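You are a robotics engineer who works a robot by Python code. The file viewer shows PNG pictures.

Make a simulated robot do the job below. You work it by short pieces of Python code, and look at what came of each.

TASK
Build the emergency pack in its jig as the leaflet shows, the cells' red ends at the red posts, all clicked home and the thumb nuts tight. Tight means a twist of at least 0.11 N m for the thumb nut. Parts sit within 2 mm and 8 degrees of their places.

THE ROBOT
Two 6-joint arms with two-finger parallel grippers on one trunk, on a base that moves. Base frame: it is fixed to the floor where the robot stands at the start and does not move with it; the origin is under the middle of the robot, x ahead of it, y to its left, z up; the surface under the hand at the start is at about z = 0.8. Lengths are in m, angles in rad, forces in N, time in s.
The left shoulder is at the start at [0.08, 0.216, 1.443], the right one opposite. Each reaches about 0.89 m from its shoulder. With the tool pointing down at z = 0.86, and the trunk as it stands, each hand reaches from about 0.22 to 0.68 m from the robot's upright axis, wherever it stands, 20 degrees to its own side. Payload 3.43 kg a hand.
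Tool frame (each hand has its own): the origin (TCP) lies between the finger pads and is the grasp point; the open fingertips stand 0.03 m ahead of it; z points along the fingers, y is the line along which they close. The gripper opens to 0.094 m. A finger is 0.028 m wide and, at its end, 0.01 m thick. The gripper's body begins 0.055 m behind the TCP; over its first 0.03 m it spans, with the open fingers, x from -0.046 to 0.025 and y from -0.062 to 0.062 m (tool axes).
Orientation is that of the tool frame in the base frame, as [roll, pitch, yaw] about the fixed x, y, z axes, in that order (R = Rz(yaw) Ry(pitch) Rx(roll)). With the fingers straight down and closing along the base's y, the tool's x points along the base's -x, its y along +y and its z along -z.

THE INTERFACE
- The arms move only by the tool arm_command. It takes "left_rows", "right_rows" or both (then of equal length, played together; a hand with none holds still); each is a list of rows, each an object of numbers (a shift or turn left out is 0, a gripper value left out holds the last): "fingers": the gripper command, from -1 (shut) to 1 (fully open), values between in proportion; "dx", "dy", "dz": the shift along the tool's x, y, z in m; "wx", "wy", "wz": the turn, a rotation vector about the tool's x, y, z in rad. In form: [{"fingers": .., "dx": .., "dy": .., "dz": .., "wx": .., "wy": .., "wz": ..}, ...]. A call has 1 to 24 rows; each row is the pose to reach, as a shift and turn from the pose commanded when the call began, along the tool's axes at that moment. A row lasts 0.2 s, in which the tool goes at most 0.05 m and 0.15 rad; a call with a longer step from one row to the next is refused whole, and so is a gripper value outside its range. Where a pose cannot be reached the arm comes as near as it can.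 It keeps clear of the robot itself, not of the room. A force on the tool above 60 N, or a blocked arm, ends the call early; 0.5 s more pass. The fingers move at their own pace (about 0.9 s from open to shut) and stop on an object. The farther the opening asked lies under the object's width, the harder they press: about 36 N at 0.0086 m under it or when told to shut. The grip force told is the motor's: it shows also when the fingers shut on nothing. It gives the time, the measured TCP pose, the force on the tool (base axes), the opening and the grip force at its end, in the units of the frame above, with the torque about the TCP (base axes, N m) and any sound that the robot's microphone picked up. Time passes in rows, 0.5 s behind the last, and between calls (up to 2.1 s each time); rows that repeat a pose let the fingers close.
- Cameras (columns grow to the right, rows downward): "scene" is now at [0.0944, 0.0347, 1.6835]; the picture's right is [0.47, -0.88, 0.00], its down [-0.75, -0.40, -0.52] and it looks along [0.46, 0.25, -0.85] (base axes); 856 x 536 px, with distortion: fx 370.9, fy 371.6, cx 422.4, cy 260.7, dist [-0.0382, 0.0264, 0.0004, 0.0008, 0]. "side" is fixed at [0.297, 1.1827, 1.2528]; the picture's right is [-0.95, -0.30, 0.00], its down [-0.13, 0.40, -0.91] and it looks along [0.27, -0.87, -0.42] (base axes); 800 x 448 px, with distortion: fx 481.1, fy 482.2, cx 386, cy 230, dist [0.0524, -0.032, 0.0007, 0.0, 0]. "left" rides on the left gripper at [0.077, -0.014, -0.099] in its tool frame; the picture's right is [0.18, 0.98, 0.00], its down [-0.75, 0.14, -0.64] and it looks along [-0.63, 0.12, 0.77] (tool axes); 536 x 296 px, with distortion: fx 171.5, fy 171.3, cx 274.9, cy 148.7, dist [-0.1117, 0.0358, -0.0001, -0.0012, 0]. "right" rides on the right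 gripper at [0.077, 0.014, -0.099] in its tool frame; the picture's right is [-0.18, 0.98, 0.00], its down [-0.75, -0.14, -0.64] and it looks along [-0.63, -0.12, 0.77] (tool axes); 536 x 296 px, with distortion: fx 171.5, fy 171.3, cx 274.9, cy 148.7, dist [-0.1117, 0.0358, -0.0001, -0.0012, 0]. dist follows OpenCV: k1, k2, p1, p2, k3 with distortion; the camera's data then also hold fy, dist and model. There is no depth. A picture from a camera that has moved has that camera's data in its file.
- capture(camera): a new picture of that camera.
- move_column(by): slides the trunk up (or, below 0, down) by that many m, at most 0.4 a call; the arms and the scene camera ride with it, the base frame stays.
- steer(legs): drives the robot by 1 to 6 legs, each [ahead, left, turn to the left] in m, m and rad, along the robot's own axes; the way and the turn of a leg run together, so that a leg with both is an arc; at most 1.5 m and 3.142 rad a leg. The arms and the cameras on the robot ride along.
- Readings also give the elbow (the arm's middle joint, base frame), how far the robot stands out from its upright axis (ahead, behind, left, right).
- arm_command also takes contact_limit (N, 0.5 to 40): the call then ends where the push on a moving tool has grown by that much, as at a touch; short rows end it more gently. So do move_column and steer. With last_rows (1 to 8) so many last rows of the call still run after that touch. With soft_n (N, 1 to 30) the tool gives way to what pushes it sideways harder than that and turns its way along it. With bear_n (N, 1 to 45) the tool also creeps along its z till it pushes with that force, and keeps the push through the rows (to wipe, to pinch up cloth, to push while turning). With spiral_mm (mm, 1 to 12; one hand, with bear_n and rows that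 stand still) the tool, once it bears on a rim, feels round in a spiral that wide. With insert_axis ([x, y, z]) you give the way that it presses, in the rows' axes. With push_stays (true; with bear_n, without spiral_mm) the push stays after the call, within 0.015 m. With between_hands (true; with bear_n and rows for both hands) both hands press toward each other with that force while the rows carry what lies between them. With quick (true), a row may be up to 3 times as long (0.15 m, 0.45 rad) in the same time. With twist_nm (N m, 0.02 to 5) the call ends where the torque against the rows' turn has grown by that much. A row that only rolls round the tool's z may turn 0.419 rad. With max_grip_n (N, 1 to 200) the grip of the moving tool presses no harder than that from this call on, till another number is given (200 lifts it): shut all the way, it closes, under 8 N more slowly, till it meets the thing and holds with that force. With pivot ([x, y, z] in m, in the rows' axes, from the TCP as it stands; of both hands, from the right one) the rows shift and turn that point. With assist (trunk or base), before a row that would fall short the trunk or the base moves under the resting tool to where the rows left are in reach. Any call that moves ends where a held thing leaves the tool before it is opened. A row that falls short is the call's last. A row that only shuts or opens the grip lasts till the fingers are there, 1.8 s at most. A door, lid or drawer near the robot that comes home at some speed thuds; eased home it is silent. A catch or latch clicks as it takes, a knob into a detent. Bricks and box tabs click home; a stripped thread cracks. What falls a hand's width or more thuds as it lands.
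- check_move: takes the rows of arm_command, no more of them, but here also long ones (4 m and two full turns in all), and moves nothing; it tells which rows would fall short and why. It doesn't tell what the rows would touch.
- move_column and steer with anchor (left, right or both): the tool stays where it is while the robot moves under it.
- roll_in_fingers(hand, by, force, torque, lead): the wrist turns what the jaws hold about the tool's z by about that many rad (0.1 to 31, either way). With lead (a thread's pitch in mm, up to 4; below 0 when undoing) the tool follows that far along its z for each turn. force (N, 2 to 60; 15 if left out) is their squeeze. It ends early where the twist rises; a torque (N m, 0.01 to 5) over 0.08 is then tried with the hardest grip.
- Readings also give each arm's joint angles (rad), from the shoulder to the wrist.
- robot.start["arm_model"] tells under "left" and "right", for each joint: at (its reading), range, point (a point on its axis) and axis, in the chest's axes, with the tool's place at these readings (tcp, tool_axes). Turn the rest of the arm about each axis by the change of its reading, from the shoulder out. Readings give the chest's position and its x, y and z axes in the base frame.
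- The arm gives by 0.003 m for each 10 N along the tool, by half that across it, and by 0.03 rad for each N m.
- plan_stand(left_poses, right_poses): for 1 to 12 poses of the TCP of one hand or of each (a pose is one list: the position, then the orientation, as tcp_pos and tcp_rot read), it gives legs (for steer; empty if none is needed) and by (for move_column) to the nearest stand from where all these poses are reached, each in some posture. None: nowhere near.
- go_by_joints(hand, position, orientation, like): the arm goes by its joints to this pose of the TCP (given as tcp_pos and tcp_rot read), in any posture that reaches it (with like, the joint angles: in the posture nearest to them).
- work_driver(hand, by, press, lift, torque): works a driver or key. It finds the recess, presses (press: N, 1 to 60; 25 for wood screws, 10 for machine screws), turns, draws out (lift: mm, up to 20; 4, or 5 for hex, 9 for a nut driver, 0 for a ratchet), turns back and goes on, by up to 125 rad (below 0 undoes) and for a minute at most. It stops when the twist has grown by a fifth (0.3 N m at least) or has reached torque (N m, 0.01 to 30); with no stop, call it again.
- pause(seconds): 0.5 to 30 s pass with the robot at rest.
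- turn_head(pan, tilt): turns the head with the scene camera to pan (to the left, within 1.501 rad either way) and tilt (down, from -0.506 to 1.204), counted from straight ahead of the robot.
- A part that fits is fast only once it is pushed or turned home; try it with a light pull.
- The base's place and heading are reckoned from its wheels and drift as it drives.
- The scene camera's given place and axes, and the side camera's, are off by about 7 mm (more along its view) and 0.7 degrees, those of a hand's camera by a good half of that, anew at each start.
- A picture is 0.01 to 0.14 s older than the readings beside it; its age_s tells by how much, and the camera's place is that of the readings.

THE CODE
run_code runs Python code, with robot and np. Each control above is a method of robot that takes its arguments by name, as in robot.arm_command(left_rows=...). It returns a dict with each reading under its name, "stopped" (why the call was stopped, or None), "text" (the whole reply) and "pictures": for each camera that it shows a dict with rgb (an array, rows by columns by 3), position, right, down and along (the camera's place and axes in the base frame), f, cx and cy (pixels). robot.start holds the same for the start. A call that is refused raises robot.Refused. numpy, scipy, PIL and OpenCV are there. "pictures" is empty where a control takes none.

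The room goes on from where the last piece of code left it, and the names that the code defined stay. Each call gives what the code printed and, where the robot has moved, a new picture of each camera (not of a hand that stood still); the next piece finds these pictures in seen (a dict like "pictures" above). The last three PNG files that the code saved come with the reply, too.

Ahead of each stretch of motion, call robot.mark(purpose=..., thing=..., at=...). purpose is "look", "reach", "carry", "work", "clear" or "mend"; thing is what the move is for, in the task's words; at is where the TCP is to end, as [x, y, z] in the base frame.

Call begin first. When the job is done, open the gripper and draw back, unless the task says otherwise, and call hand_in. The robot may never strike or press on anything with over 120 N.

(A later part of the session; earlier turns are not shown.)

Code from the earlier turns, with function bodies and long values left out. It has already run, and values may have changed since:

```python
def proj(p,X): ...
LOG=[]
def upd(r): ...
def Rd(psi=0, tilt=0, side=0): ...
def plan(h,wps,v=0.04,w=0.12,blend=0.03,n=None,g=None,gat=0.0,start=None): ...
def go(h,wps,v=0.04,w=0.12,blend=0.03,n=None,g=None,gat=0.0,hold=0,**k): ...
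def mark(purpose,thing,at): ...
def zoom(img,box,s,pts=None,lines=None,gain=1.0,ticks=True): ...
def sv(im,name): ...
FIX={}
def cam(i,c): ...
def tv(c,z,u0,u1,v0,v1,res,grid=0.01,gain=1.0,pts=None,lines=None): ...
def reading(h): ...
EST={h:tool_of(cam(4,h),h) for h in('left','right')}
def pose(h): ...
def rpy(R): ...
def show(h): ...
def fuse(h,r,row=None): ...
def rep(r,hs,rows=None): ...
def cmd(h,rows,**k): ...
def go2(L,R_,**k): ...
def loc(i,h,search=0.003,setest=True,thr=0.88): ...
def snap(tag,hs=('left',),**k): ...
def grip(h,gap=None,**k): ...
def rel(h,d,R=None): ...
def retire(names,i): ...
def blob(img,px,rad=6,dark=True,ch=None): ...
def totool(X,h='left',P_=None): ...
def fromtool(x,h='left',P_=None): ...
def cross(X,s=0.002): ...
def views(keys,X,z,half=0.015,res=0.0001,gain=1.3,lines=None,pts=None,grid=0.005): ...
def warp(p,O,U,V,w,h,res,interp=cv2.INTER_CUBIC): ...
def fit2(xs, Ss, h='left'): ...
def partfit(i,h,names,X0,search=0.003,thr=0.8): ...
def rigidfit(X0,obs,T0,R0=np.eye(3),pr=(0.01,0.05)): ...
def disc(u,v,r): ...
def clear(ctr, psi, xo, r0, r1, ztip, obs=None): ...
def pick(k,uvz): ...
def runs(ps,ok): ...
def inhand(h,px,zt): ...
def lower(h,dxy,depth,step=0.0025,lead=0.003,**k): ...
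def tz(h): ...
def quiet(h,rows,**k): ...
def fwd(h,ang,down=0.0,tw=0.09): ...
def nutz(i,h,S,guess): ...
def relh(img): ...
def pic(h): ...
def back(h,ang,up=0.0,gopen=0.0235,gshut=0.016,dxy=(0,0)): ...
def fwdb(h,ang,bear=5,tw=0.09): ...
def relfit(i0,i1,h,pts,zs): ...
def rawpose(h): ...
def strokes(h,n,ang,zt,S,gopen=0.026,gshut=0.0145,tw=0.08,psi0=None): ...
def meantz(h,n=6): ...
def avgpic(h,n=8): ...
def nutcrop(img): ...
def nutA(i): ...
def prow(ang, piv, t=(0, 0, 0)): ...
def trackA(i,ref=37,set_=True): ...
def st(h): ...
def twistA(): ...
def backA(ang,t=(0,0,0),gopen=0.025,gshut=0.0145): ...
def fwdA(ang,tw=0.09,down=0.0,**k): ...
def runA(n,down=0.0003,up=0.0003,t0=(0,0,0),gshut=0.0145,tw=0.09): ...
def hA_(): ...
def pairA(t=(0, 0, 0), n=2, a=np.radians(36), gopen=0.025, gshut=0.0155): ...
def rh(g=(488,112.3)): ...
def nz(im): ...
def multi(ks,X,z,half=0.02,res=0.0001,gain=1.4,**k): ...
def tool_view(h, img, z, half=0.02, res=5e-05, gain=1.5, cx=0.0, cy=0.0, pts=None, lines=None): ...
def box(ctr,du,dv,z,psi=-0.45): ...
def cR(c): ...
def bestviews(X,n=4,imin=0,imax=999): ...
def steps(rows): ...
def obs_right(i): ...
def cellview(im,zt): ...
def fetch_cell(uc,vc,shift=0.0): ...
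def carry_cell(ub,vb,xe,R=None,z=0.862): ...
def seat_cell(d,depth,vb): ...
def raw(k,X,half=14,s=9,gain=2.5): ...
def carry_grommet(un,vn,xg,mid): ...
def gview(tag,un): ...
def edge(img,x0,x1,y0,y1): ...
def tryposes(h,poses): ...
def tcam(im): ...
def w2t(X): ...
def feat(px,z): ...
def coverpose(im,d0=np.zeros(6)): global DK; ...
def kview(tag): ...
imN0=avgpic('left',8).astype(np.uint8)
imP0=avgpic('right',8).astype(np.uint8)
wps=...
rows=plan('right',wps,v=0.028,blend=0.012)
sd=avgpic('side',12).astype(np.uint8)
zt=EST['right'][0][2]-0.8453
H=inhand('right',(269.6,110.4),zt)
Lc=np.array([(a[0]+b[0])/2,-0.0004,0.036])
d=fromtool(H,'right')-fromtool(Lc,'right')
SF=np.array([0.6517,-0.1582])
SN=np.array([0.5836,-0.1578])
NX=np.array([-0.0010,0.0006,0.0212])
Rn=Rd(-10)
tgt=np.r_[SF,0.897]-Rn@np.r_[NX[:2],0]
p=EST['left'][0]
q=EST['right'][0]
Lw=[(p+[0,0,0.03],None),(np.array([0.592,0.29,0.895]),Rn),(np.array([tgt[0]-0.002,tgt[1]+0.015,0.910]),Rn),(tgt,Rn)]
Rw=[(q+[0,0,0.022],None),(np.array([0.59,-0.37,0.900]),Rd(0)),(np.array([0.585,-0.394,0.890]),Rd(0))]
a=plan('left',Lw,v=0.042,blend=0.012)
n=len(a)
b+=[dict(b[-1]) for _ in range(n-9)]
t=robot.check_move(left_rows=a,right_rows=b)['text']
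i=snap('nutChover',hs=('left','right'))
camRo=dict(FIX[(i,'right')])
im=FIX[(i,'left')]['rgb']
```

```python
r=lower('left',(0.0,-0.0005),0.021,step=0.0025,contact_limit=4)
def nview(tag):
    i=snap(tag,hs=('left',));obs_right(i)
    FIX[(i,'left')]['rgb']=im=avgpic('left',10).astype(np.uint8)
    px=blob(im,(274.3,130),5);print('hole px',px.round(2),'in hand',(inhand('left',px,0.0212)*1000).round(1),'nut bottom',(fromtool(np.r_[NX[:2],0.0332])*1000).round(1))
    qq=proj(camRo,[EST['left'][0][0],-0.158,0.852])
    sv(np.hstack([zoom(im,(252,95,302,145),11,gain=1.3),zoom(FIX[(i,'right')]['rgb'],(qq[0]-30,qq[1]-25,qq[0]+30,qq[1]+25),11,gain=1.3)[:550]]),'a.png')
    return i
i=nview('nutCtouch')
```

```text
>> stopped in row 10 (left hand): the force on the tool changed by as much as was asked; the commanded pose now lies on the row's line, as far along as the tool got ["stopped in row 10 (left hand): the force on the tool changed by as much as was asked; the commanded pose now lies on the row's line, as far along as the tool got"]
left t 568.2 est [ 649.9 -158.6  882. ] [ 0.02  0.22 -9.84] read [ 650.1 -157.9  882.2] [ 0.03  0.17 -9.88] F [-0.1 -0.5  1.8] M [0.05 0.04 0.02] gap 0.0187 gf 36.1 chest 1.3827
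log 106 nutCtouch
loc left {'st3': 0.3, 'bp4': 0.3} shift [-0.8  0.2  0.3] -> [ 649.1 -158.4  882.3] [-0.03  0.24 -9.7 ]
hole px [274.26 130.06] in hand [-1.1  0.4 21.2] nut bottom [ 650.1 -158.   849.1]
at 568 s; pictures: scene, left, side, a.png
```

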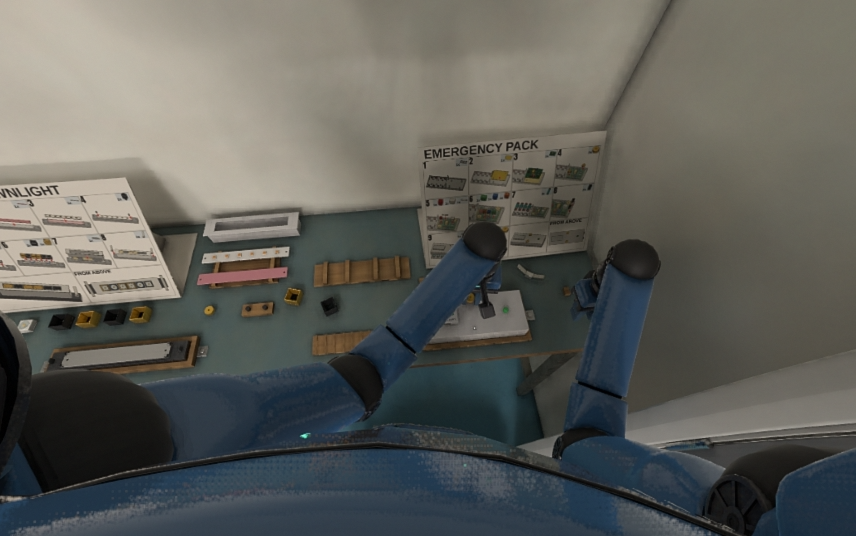

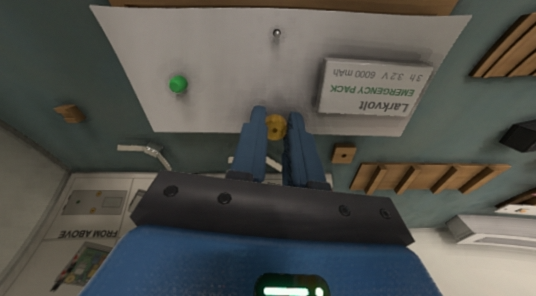

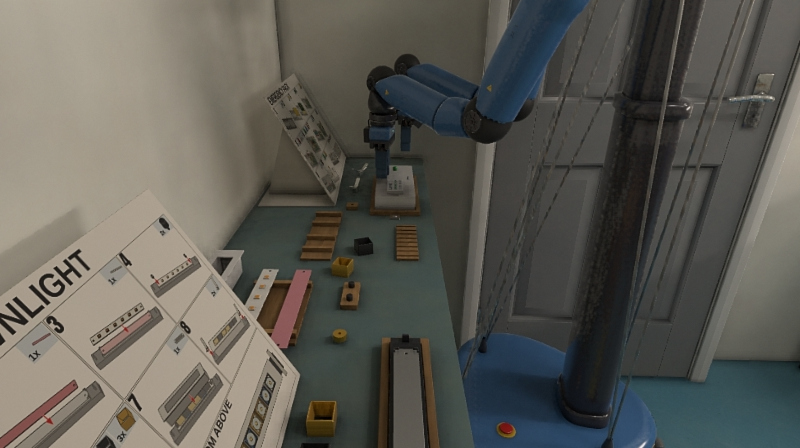

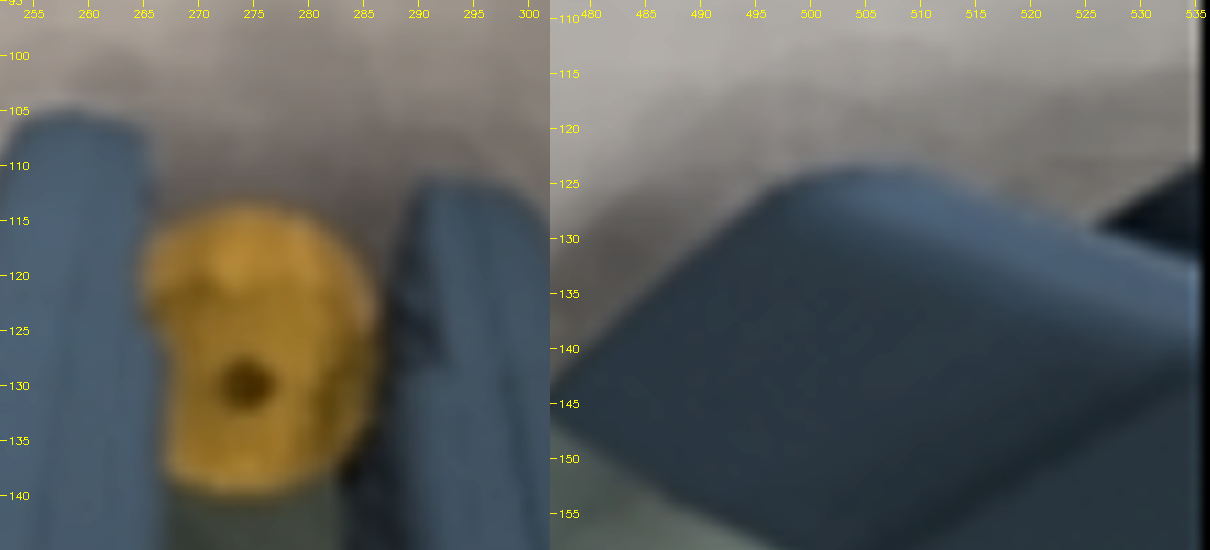

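```python
mark('work','thumb nut',EST['left'][0]+[0,0,-0.003])
r=robot.roll_in_fingers(hand='left',by=31,force=20,torque=0.14,lead=0.7)
rep(r,['left'])
print(r['text'][:1500])
i=nview('nutCroll')
```

```text
>> None ['fingers rolled: 22.166', 'strokes: 8']
left t 635.3 est [ 651.6 -158.9  879.4] [ -0.43   0.35 159.06] read [ 651.4 -160.1  879. ] [ -0.49   0.34 159.09] F [0.1 0.4 0. ] M [-0.01  0.    0.  ] gap 0.0298 gf 0.1 chest 1.3827
t: 635.3
left_tcp_pos: [0.6696, 0.0395, 0.879]
left_tcp_rot: [-3.133, -0.006, -0.065]
left_force: [0.0, 0.4, 0.0]
left_mean force: [-0.07, 0.19, 0.48]
left_torque: [-0.01, 0.0, 0.0]
left_finger_gap: 0.0298
left_gripper_force: 0.1
left_joint angles: [-0.651, 0.328, 0.0, 1.461, -0.01, -1.787, -2.656]
left_elbow: [0.3985, 0.2067, 1.0513]
right_tcp_pos: [0.6756, -0.2053, 0.8888]
right_tcp_rot: [3.141, 0.001, -2.84]
right_force: [0.4, -0.5, 0.2]
right_mean force: [0.12, -0.03, 0.01]
right_torque: [0.02, -0.04, 0.04]
right_finger_gap: 0.0227
right_gripper_force: 0.0
right_joint angles: [0.264, 0.056, 0.0, 1.854, 0.0, -1.908, -0.464]
right_elbow: [0.3689, -0.1521, 1.0252]
trunk travel left (down, up): [-0.715, 0.125]
robot x, y, heading: [0.2104, 0.063, 0.1]
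stands out: [0.559, 0.378, 0.361, 0.364]
chest position: [0.2098, 0.0612, 1.3827]
chest axes: [[0.995, 0.1001, -0.0002], [-0.1001, 0.995, 0.0001], [0.0002, -0.0001, 1.0]]
head pan, tilt: [0.099, 1.051]
fingers rolled: 22.166
strokes: 8
log 107 nutCroll
loc left {'st1': 0.2, 'st2': 0.0} shift [-2.   0.8  0.2] -> [ 649.6 -158.2  879.6] [ -0.43   0.24 159.07]
hole px [274.53 128.4 ] in hand [ 0.5  0.3 21.2] nut bottom [ 648.7 -158.2  846.4]
at 635 s; pictures: scene, left, side, a.png
```

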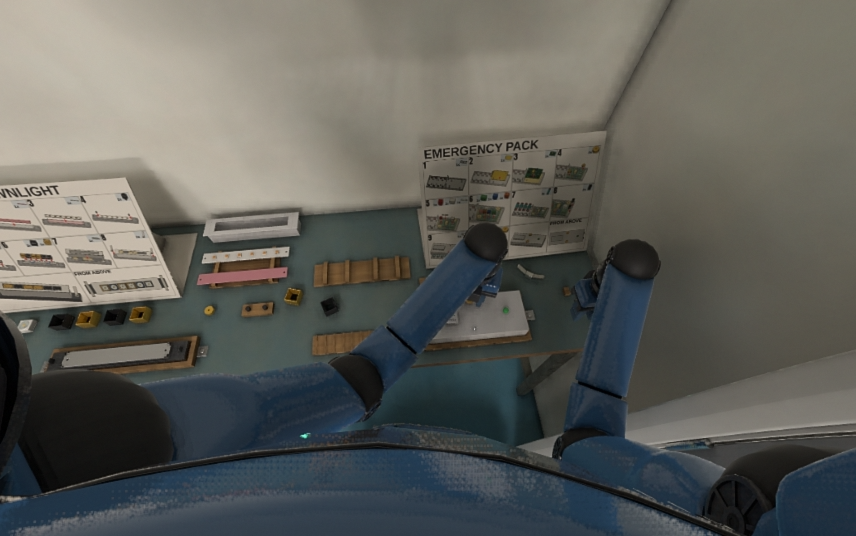

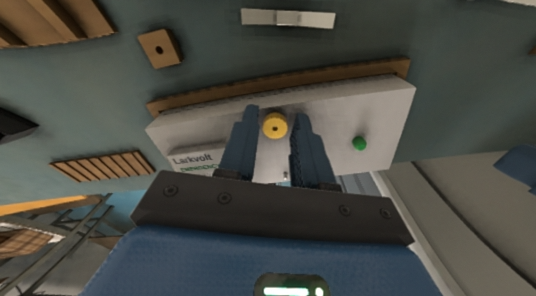

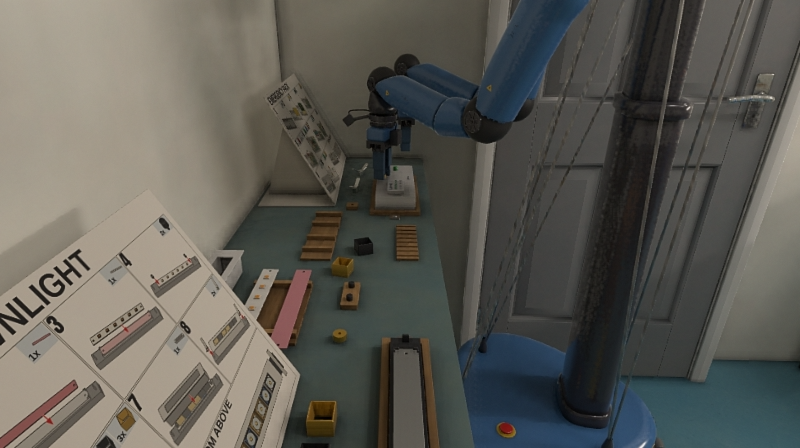

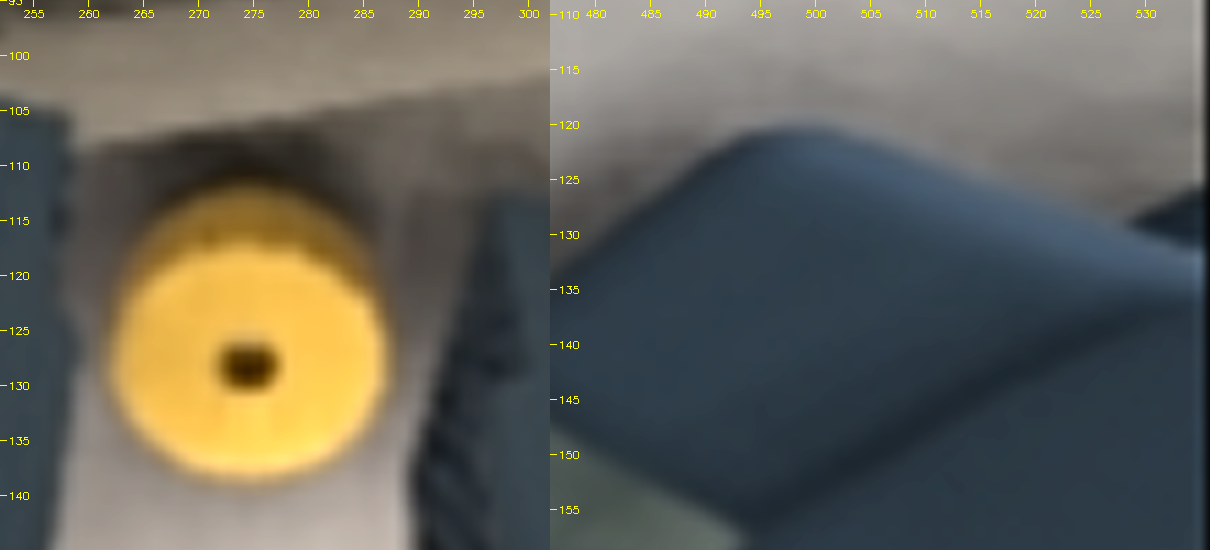

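```python
r=robot.roll_in_fingers(hand='left',by=16,force=20,torque=0.14,lead=0.7)
rep(r,['left'])
print([l for l in r['text'].split('\n') if l.startswith('left')])
i=nview('nutCroll2')
```

```text
>> the twist at the wrist rose to the torque asked for ['fingers rolled: 3.979', 'strokes: 4', 'stopped: the twist at the wrist rose to the torque asked for']
left t 668.4 est [ 651.3 -159.5  878.8] [  0.21  -0.02 -71.1 ] read [ 651.2 -159.7  878.5] [  0.15  -0.11 -71.08] F [1.4 0.2 0.3] M [-0.01  0.    0.03] gap 0.0305 gf 0.0 chest 1.3827
['left_tcp_pos: [0.6693, 0.0399, 0.8785]', 'left_tcp_rot: [3.139, 0.002, 2.201]', 'left_force: [1.3, 0.6, 0.3]', 'left_mean force: [0.01, 0.12, -0.1]', 'left_torque: [-0.01, 0.0, 0.03]', 'left_finger_gap: 0.0305', 'left_gripper_force: 0.0', 'left_joint angles: [-0.648, 0.325, 0.0, 1.463, -0.003, -1.785, -0.393]', 'left_elbow: [0.3985, 0.2067, 1.0513]']
log 108 nutCroll2
loc left few ['st1']
hole px [274.64 128.02] in hand [ 0.9  0.4 21.2] nut bottom [ 652.4 -160.2  845.6]
at 668 s; pictures: scene, left, side, a.png
```

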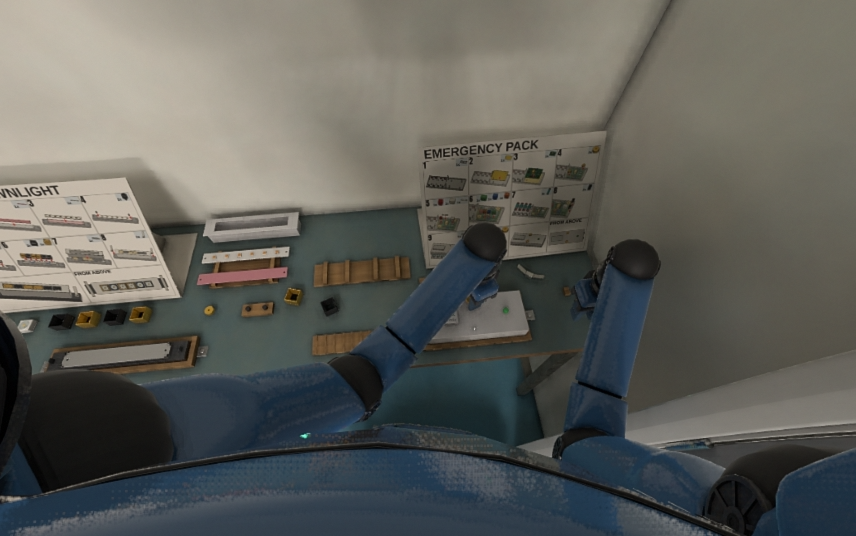

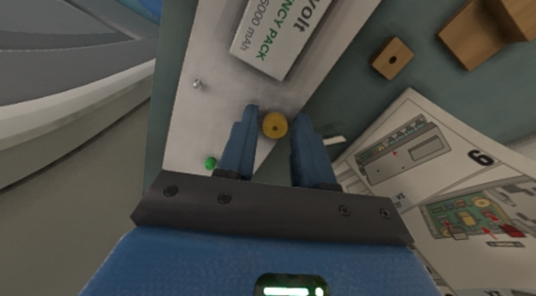

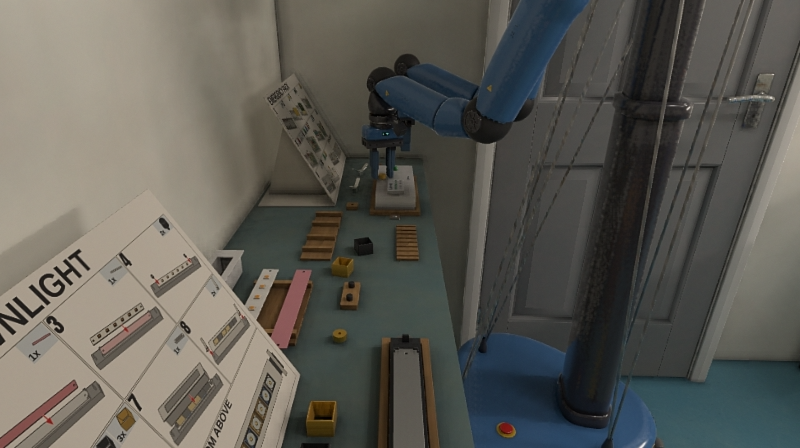

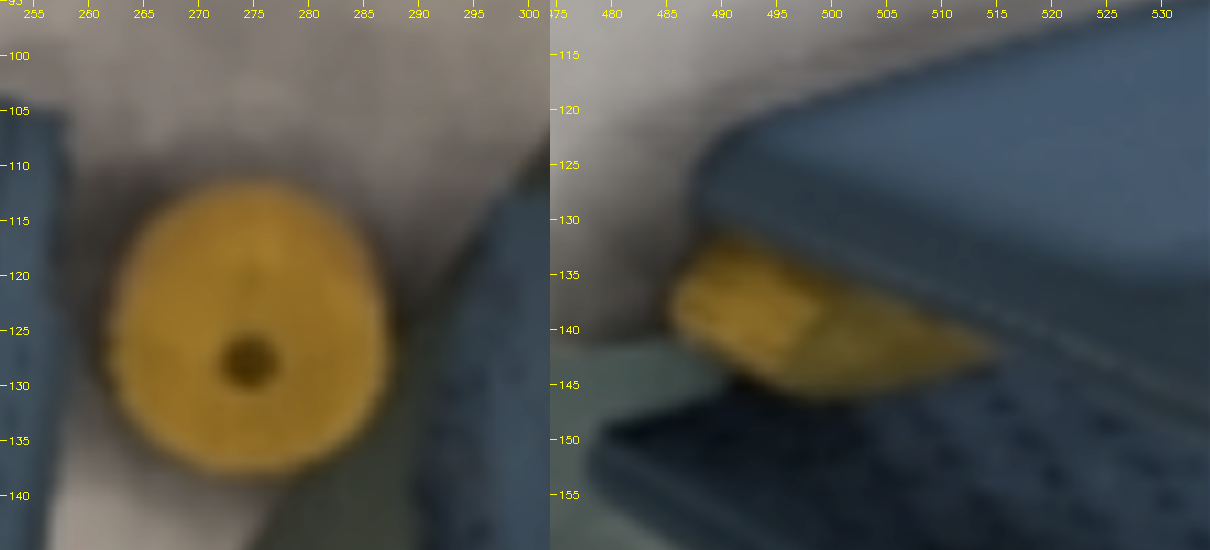

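```python
def finish(h='left',ang=0.55):
    r=grip(h)
    rows=[dict(wz=ang*f) for f in(0.12,0.27,0.45,0.63,0.8,0.93,1.0)]
    r=cmd(h,rows)
    ts=[tz(h)]
    for _ in range(2):
        r=robot.pause(seconds=0.5);upd(r);ts.append(tz(h))
    print('twist',np.round(ts,3))
finish()
```

```text
left t 669.8 est [ 651.4 -159.5  879. ] [  0.2   -0.02 -71.1 ] read [ 651.3 -159.8  878.9] [  0.15  -0.11 -71.08] F [-0.8  1.6  3.7] M [0.04 0.05 0.  ] gap 0.0183 gf 35.6 chest 1.3828
left t 671.5 est [ 651.3 -160.   879.6] [   0.14   -0.01 -101.98] read [ 651.3 -159.9  878.9] [   0.09    0.   -101.96] F [-0.2 -0.2  3. ] M [0.02 0.   0.12] gap 0.0183 gf 35.7 chest 1.3826
twist [0.12 0.03 0.02]
at 672 s; pictures: scene, left, side
```

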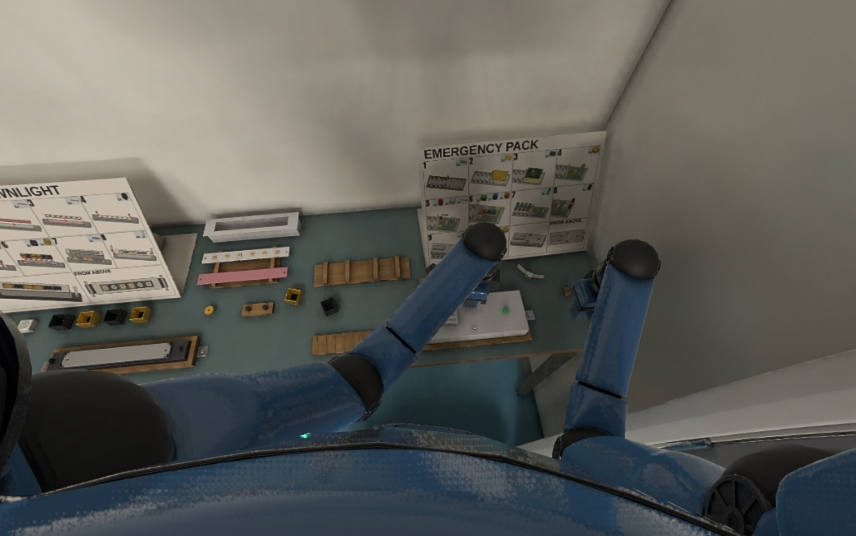

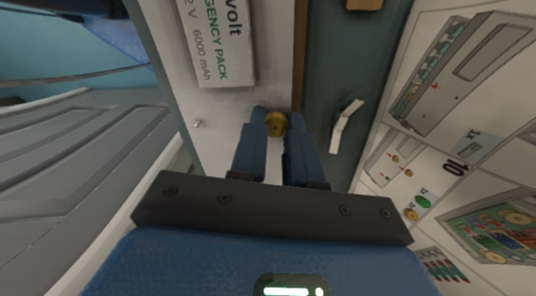

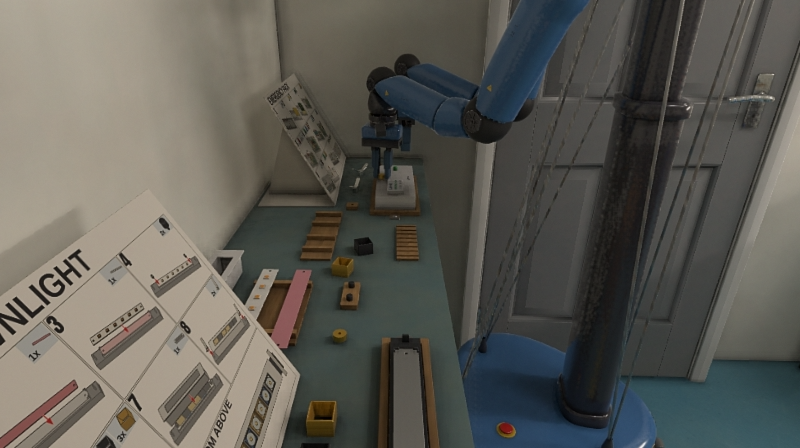

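```python
p,R=EST['left']
mark('clear','thumb nut',p+[0,0,0.025])
r=grip('left',0.031)
p,R=EST['left']
Rn2=Rd(-20)
wps=[(p+[0,0,0.026],None),(np.array([0.655,-0.09,0.905]),Rd(-92)),(np.array([0.703,0.435,0.890]),Rn2),(np.array([0.7042,0.4533,0.864]),Rn2)]
rows=plan('left',wps,v=0.043,w=0.13,blend=0.012);print(len(rows),steps(rows))
t=robot.check_move(left_rows=rows)['text'];print(t)
assert 'every row' in t
mark('reach','thumb nut',[0.7042,0.4533,0.834])
r=cmd('left',rows)
retire(['nut3'],108)
i=snap('overnutD',hs=('left',));obs_right(i)
FIX[(i,'left')]['rgb']=avgpic('left',8).astype(np.uint8)
sv(np.hstack([views([(i,'left')],[0.7042,0.454],0.8135,half=0.02,res=0.00008,gain=1.2)]),'a.png')
qq=proj(camRo,[0.6517,-0.158,0.852])
sv(zoom(FIX[(i,'right')]['rgb'],(qq[0]-90,qq[1]-35,qq[0]+30,qq[1]+25),9,gain=1.3),'b.png')
```

```text
left t 673.2 est [ 651.6 -159.8  879.1] [   0.05   -0.02 -102.74] read [ 651.9 -159.6  878. ] [  -0.03    0.   -102.77] F [ 0.5 -0.1 -0.1] M [ 0.01 -0.01 -0.02] gap 0.0315 gf 0.2 chest 1.3833
18 (np.float64(0.0396), np.float64(0.105))
every row is in reach
left t 677.4 est [703.1 454.  861.6] [  0.01  -0.18 -19.95] read [703.  455.  861.5] [ -0.03  -0.23 -19.92] F [-0.4  0.7  0.9] M [ 0.03  0.   -0.01] gap 0.0315 gf 0.0 chest 1.3834
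log 109 overnutD
loc left few ['kb3']
at 677 s; pictures: scene, left, side, a.png, b.png
```

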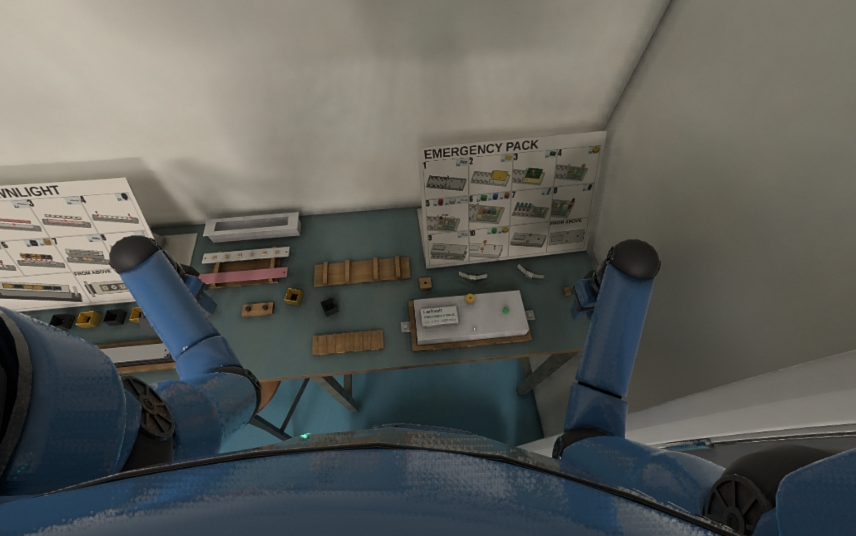

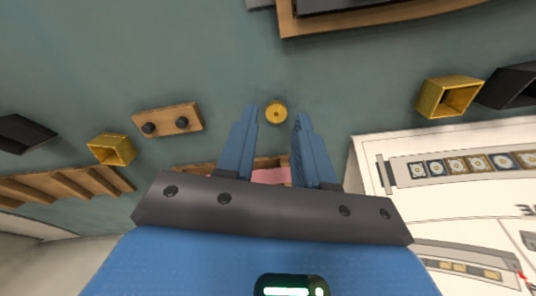

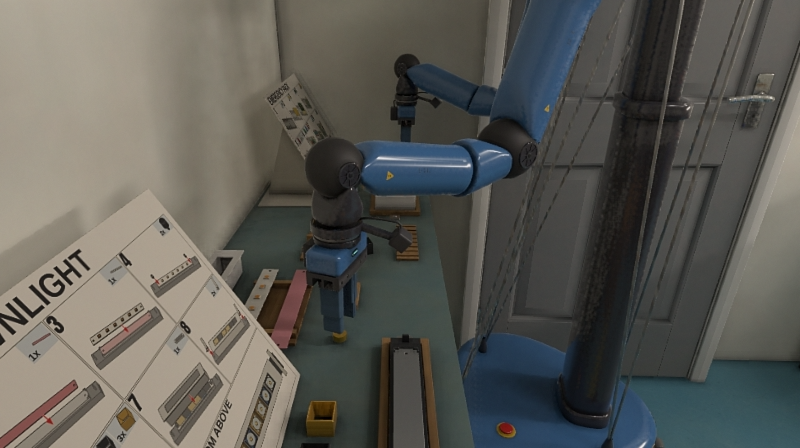

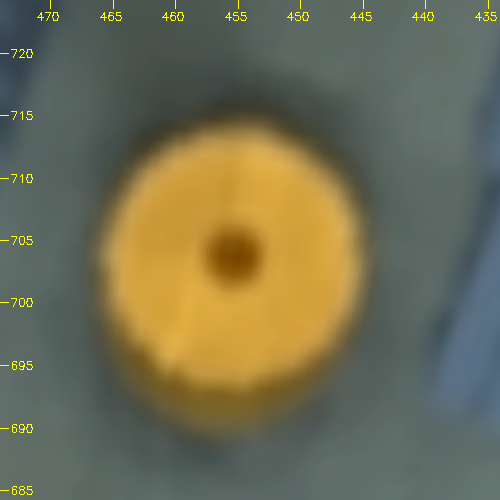

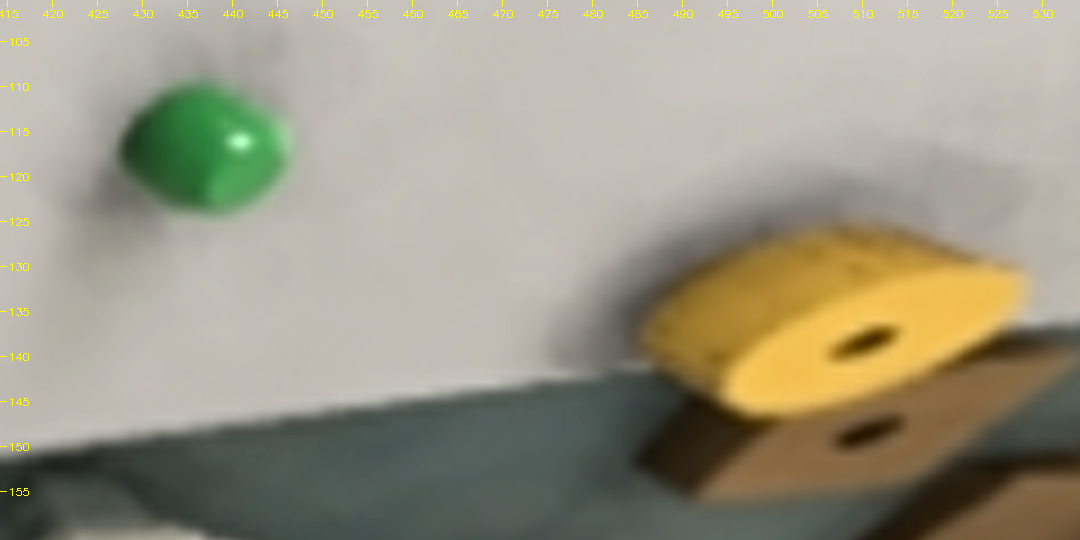

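```python
import inspect
i=snap('overD',hs=('left',))
c=cam(i,'left')
print(EST['left'][0]*1000)
nD=np.array([0.7032,0.4554,0.8135])
a=tv(c,0.8135,0.675,0.735,0.425,0.485,0.0001,gain=1.3,pts=[nD])
sv(a,'a.png')
sv(zoom(c['rgb'],(0,0,536,296),2),'b.png')
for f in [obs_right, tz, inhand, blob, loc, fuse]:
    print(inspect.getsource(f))
```

```text
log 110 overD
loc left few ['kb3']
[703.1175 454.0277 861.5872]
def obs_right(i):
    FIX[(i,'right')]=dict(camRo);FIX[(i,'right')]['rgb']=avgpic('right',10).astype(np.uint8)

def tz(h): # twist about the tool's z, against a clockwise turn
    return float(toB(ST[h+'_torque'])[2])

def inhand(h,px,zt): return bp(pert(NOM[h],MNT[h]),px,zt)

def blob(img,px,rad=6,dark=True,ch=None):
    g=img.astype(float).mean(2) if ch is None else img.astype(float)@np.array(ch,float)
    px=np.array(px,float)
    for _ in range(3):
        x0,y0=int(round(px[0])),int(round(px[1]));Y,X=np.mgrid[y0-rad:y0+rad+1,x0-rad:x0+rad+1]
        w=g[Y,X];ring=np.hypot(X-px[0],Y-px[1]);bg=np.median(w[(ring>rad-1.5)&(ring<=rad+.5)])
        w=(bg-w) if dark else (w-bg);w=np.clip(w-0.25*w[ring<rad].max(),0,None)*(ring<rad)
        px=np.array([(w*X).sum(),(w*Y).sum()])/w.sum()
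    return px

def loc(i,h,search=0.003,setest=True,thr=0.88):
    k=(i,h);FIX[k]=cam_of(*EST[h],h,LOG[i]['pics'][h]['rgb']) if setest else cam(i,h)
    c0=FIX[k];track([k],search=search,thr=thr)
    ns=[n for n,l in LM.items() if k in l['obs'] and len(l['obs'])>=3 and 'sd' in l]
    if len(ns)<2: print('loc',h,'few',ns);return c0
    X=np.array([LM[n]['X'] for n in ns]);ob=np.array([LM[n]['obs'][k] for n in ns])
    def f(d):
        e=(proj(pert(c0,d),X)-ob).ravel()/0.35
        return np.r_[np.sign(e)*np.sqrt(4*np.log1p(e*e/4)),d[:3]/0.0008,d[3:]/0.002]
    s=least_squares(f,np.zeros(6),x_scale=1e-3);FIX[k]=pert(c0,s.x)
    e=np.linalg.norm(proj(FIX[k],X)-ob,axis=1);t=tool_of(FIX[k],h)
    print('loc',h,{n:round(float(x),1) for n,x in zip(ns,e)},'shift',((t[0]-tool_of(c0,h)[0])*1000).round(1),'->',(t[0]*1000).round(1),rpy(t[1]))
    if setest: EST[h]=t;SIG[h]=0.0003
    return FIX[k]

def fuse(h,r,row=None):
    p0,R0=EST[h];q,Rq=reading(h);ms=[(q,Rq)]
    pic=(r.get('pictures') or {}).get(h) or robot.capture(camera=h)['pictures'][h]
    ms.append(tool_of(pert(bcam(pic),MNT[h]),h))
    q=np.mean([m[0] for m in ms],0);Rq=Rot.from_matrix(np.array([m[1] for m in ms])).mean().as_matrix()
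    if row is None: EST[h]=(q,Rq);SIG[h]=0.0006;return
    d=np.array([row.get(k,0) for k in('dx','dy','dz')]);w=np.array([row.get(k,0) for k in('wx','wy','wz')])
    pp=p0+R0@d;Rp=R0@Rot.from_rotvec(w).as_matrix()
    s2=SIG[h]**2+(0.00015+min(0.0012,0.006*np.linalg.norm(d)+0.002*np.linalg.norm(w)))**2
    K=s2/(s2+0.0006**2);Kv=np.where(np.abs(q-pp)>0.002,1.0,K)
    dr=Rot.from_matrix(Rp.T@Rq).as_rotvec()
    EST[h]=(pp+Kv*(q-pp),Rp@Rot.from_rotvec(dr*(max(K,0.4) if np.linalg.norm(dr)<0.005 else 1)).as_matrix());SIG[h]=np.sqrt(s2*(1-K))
at 677 s; pictures: a.png, b.png
```

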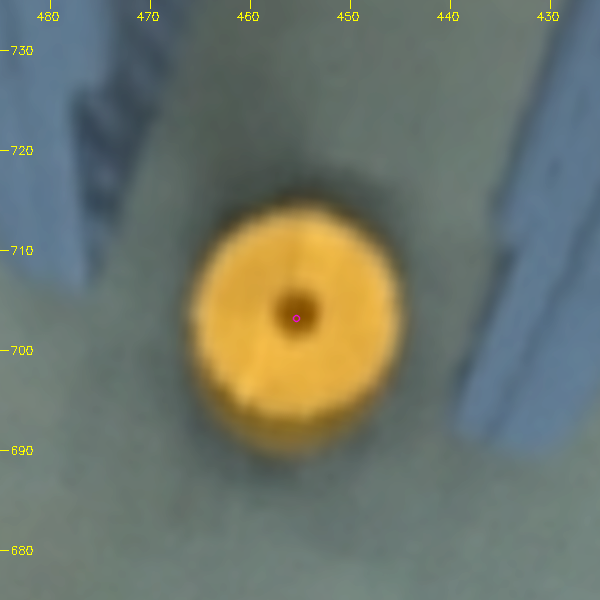

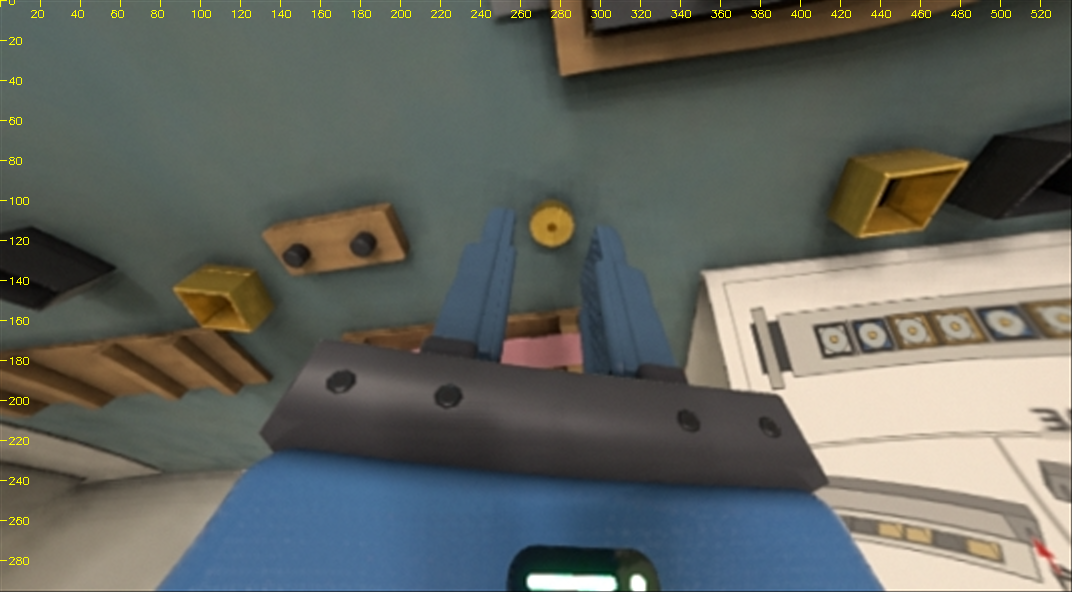

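```python
tgt=np.array([0.7033,0.4554,0.8337])-Rn2@np.array([0,0.0007,0]);tgt[2]=0.8337
mark('reach','thumb nut',tgt)
go('left',[(tgt,Rn2)],v=0.012)
grip('left')
im=avgpic('left',10).astype(np.uint8)
px=blob(im,(274.3,130),5);print(px,inhand('left',px,0.0212)*1000)
sv(zoom(im,(235,85,315,165),8,gain=1.3),'a.png')
```

```text
left t 678.8 est [702.4 454.5 835.7] [  0.01  -0.11 -19.96] read [701.6 455.2 835.4] [ -0.03  -0.23 -19.92] F [-0.4 -0.4  0. ] M [0.03 0.   0.01] gap 0.0315 gf 0.1 chest 1.3834
left t 679.5 est [702.3 454.5 835.6] [  0.01  -0.14 -19.95] read [701.8 455.3 835.1] [ -0.03  -0.23 -19.92] F [-0.1 -0.5 -0.3] M [-0.02 -0.   -0.05] gap 0.0189 gf 36.1 chest 1.3834
[273.9236 129.5574] [-0.6851  0.046  21.2   ]
at 680 s; pictures: scene, left, side, a.png
```

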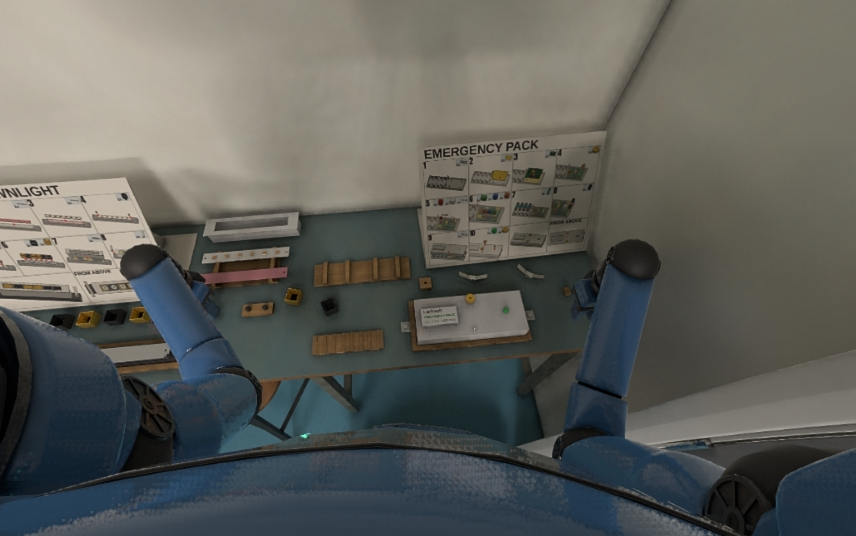

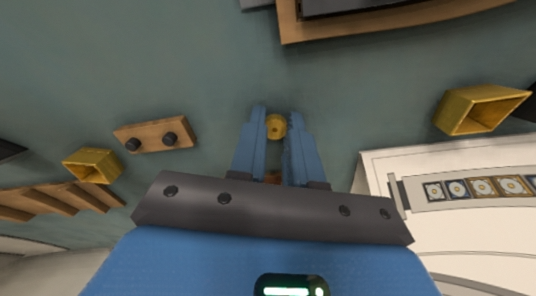

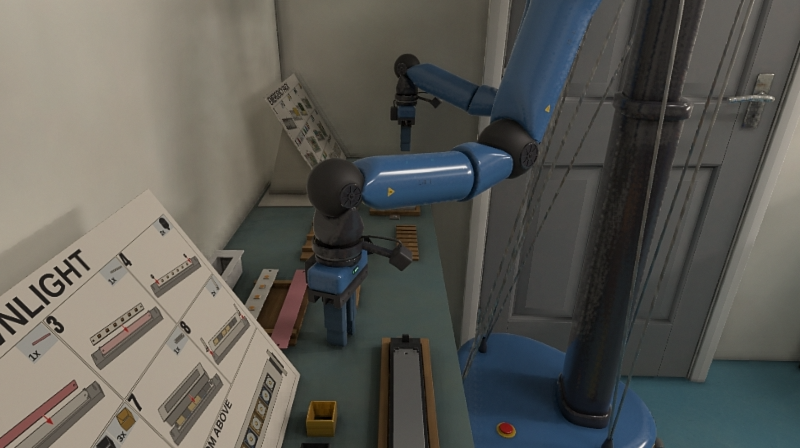

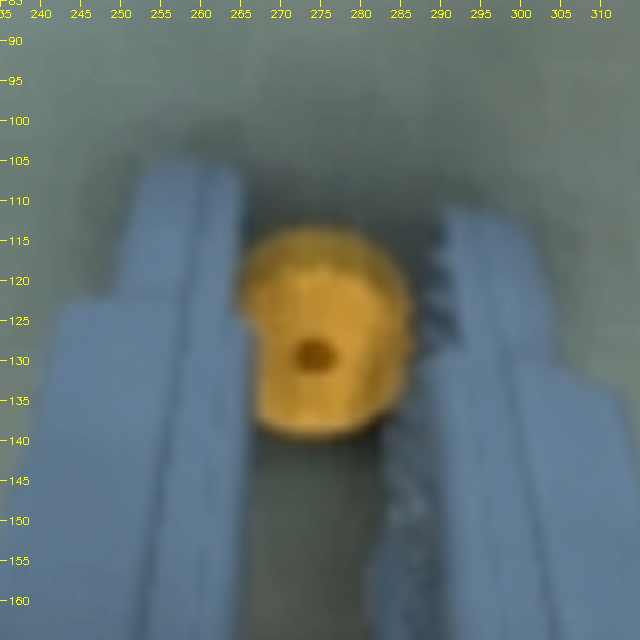

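```python
NX=inhand('left',px,0.0220)
Rh=Rd(-10)
tgt=np.r_[SN[0]-0.0003,SN[1],0.897]-Rh@np.r_[NX[:2],0];tgt[2]=0.897
p0=EST['left'][0]
mark('carry','thumb nut',[tgt[0],tgt[1],0.883])
wps=[(p0+[0,0,0.045],Rn2),([0.685,0.38,0.912],Rd(-18)),([tgt[0]+0.004,tgt[1]+0.04,0.912],Rh),(tgt,Rh)]
rows=plan('left',wps,v=0.04)
print(len(rows),steps(rows))
print(robot.check_move(left_rows=rows)['text'][:300])
cmd('left',rows)
i=nview('D hover')
c=cam(i,'left')
sv(tv(c,0.8453,0.545,0.675,-0.215,-0.085,0.00018,gain=1.0,pts=[np.r_[SN,0.8453],np.r_[SF,0.8453]]),'b.png')
```

```text
19 (np.float64(0.0386), np.float64(0.016))
every row is in reach
left t 683.8 est [ 582.4 -157.5  897. ] [ 0.19  0.12 -9.93] read [ 582.3 -157.2  896.6] [ 0.26  0.11 -9.88] F [ 0.7 -0.2 -0.8] M [-0.03 -0.    0.03] gap 0.0189 gf 36.1 chest 1.3834
log 111 D hover
loc left few []
hole px [274.11 129.64] in hand [-0.7  0.2 21.2] nut bottom [ 583.6 -157.5  863.8]
at 684 s; pictures: scene, left, side, a.png, b.png
```

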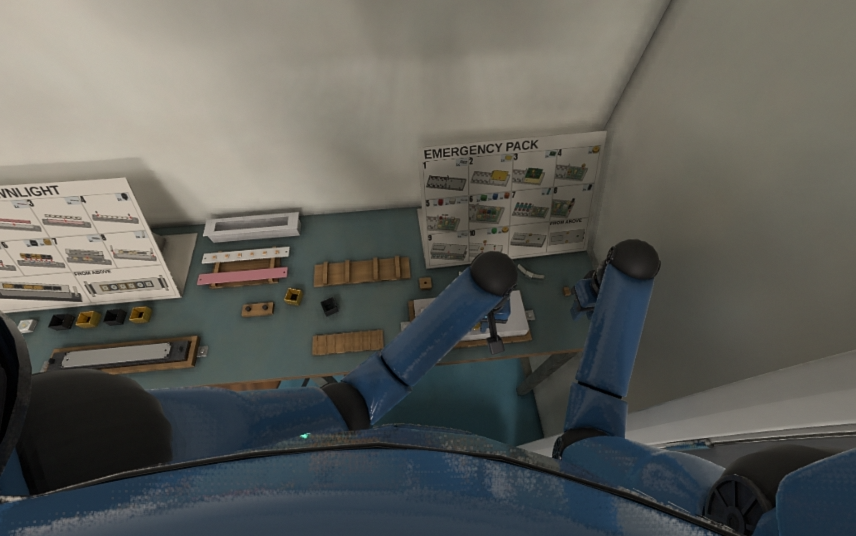

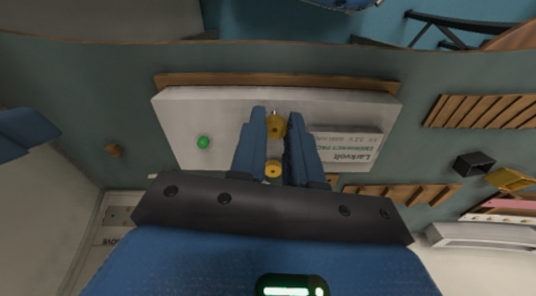

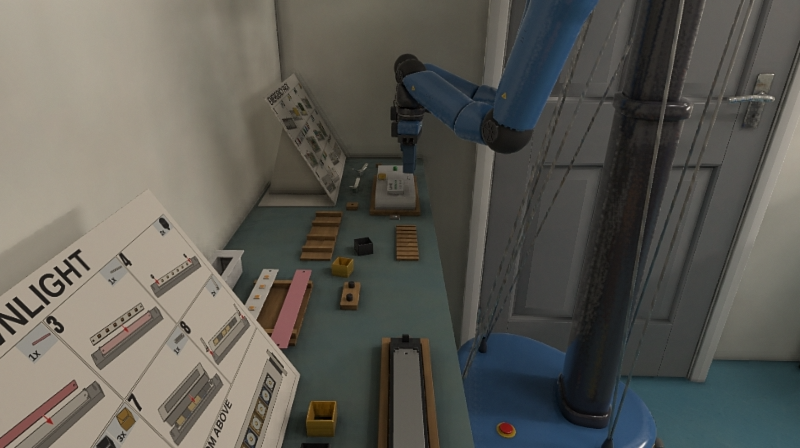

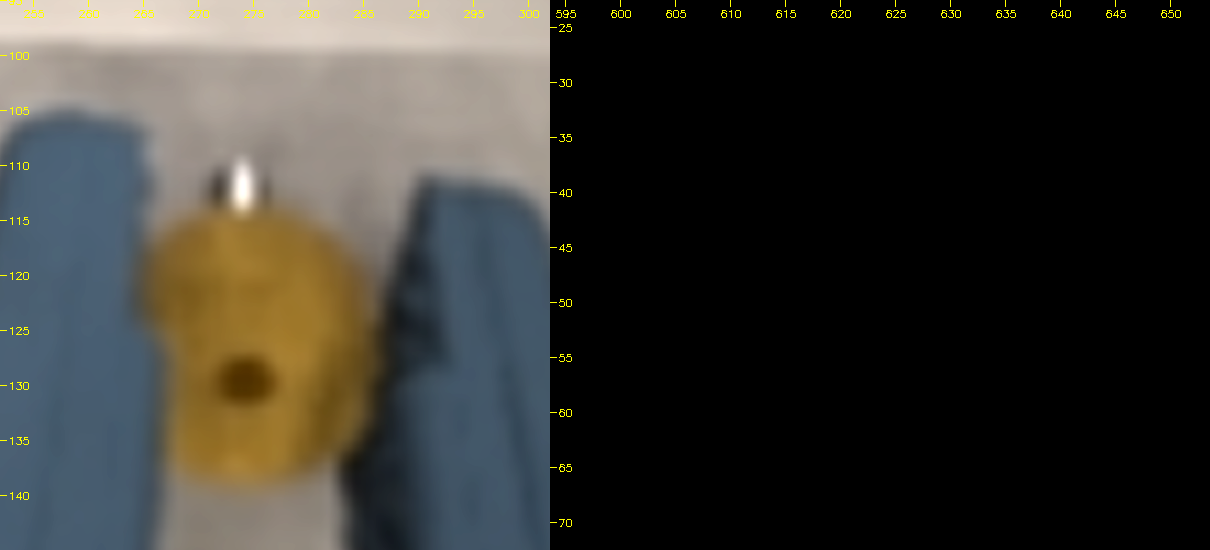

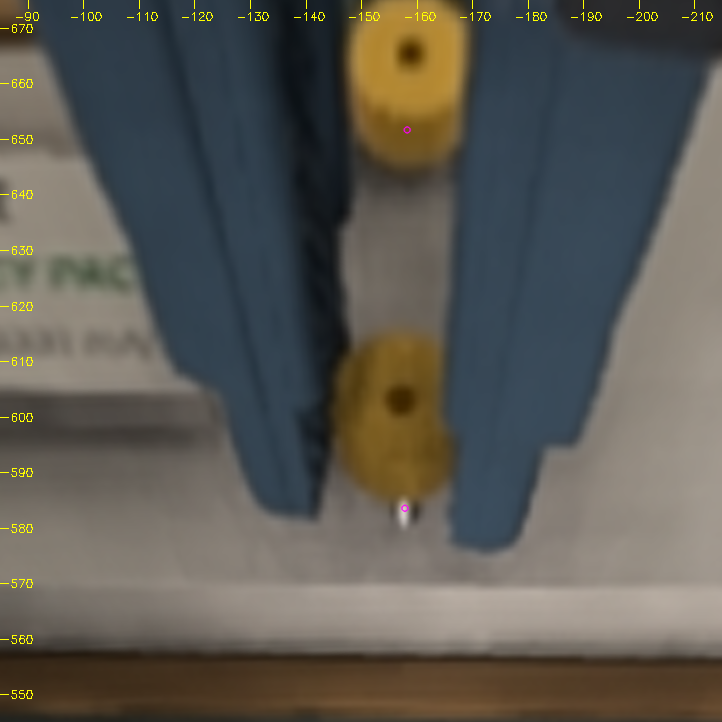

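```python
for j in range(100,112): print(j,LOG[j].get('tag'), (LOG[j]['est']['left'][0]*1000).round(0) if 'est' in LOG[j] else None)
j=[j for j in range(100,110) if 'est' in LOG[j] and abs(LOG[j]['est']['left'][0][0]-0.651)<0.01][0]
c=cam(j,'left')
circ=[np.r_[SN+0.029*np.array([np.cos(a),np.sin(a)]),0.8555] for a in np.linspace(0,2*np.pi,40)]
sv(tv(c,0.8555,0.545,0.675,-0.215,-0.025,0.0002,lines=[circ]),'b.png')
```

```text
100 coverpress [617. -85. 882.]
101 overlens [582. 354. 862.]
102 lensgrip [581. 353. 834.]
103 lenshover [581. 353. 834.]
104 lenstouch [581. 353. 834.]
105 nutChover [ 650. -158.  898.]
106 nutCtouch [ 649. -158.  882.]
107 nutCroll [ 650. -158.  880.]
108 nutCroll2 [ 651. -159.  879.]
109 overnutD [703. 454. 862.]
110 overD [703. 454. 862.]
111 D hover [ 582. -158.  897.]
at 684 s; pictures: b.png
```

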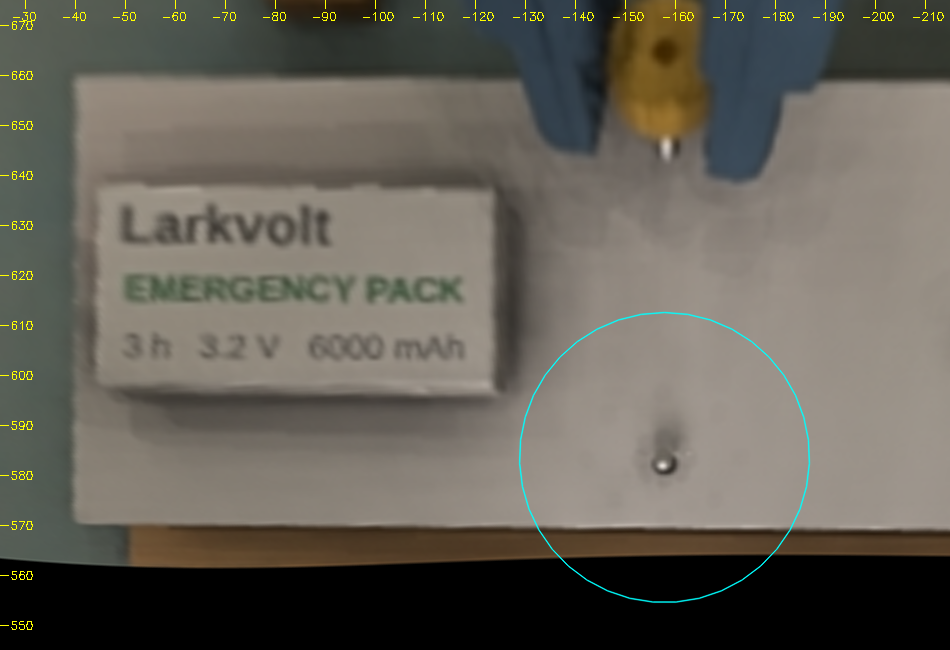

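```python
lower('left',(-0.0006,-0.0002),0.020,step=0.0025,contact_limit=4)
i=snap('D touch',hs=('left',))
im=avgpic('left',10).astype(np.uint8)
px=blob(im,(274.3,130),5);print(px,inhand('left',px,0.022)*1000,'nut bottom',fromtool(np.r_[NX[:2],0.034])*1000)
ro=avgpic('right',10).astype(np.uint8)
sv(zoom(im,(252,95,302,145),11,gain=1.3),'a.png')
sv(zoom(ro,(0,0,536,296),2),'b.png')
```

```text
>> stopped in row 8 (left hand): the force on the tool changed by as much as was asked; the commanded pose now lies on the row's line, as far along as the tool got ["stopped in row 8 (left hand): the force on the tool changed by as much as was asked; the commanded pose now lies on the row's line, as far along as the tool got"]
left t 685.9 est [ 583.  -157.9  883.1] [ 0.18  0.22 -9.9 ] read [ 582.5 -156.8  883.7] [ 0.15  0.23 -9.88] F [1.  0.4 1.1] M [-0.06  0.03  0.  ] gap 0.0189 gf 35.8 chest 1.3834
log 112 D touch
loc left few []
[274.1861 129.5764] [-1.178   0.3511 22.    ] nut bottom [ 584.0823 -157.8307  849.0849]
at 686 s; pictures: scene, left, side, a.png, b.png
```

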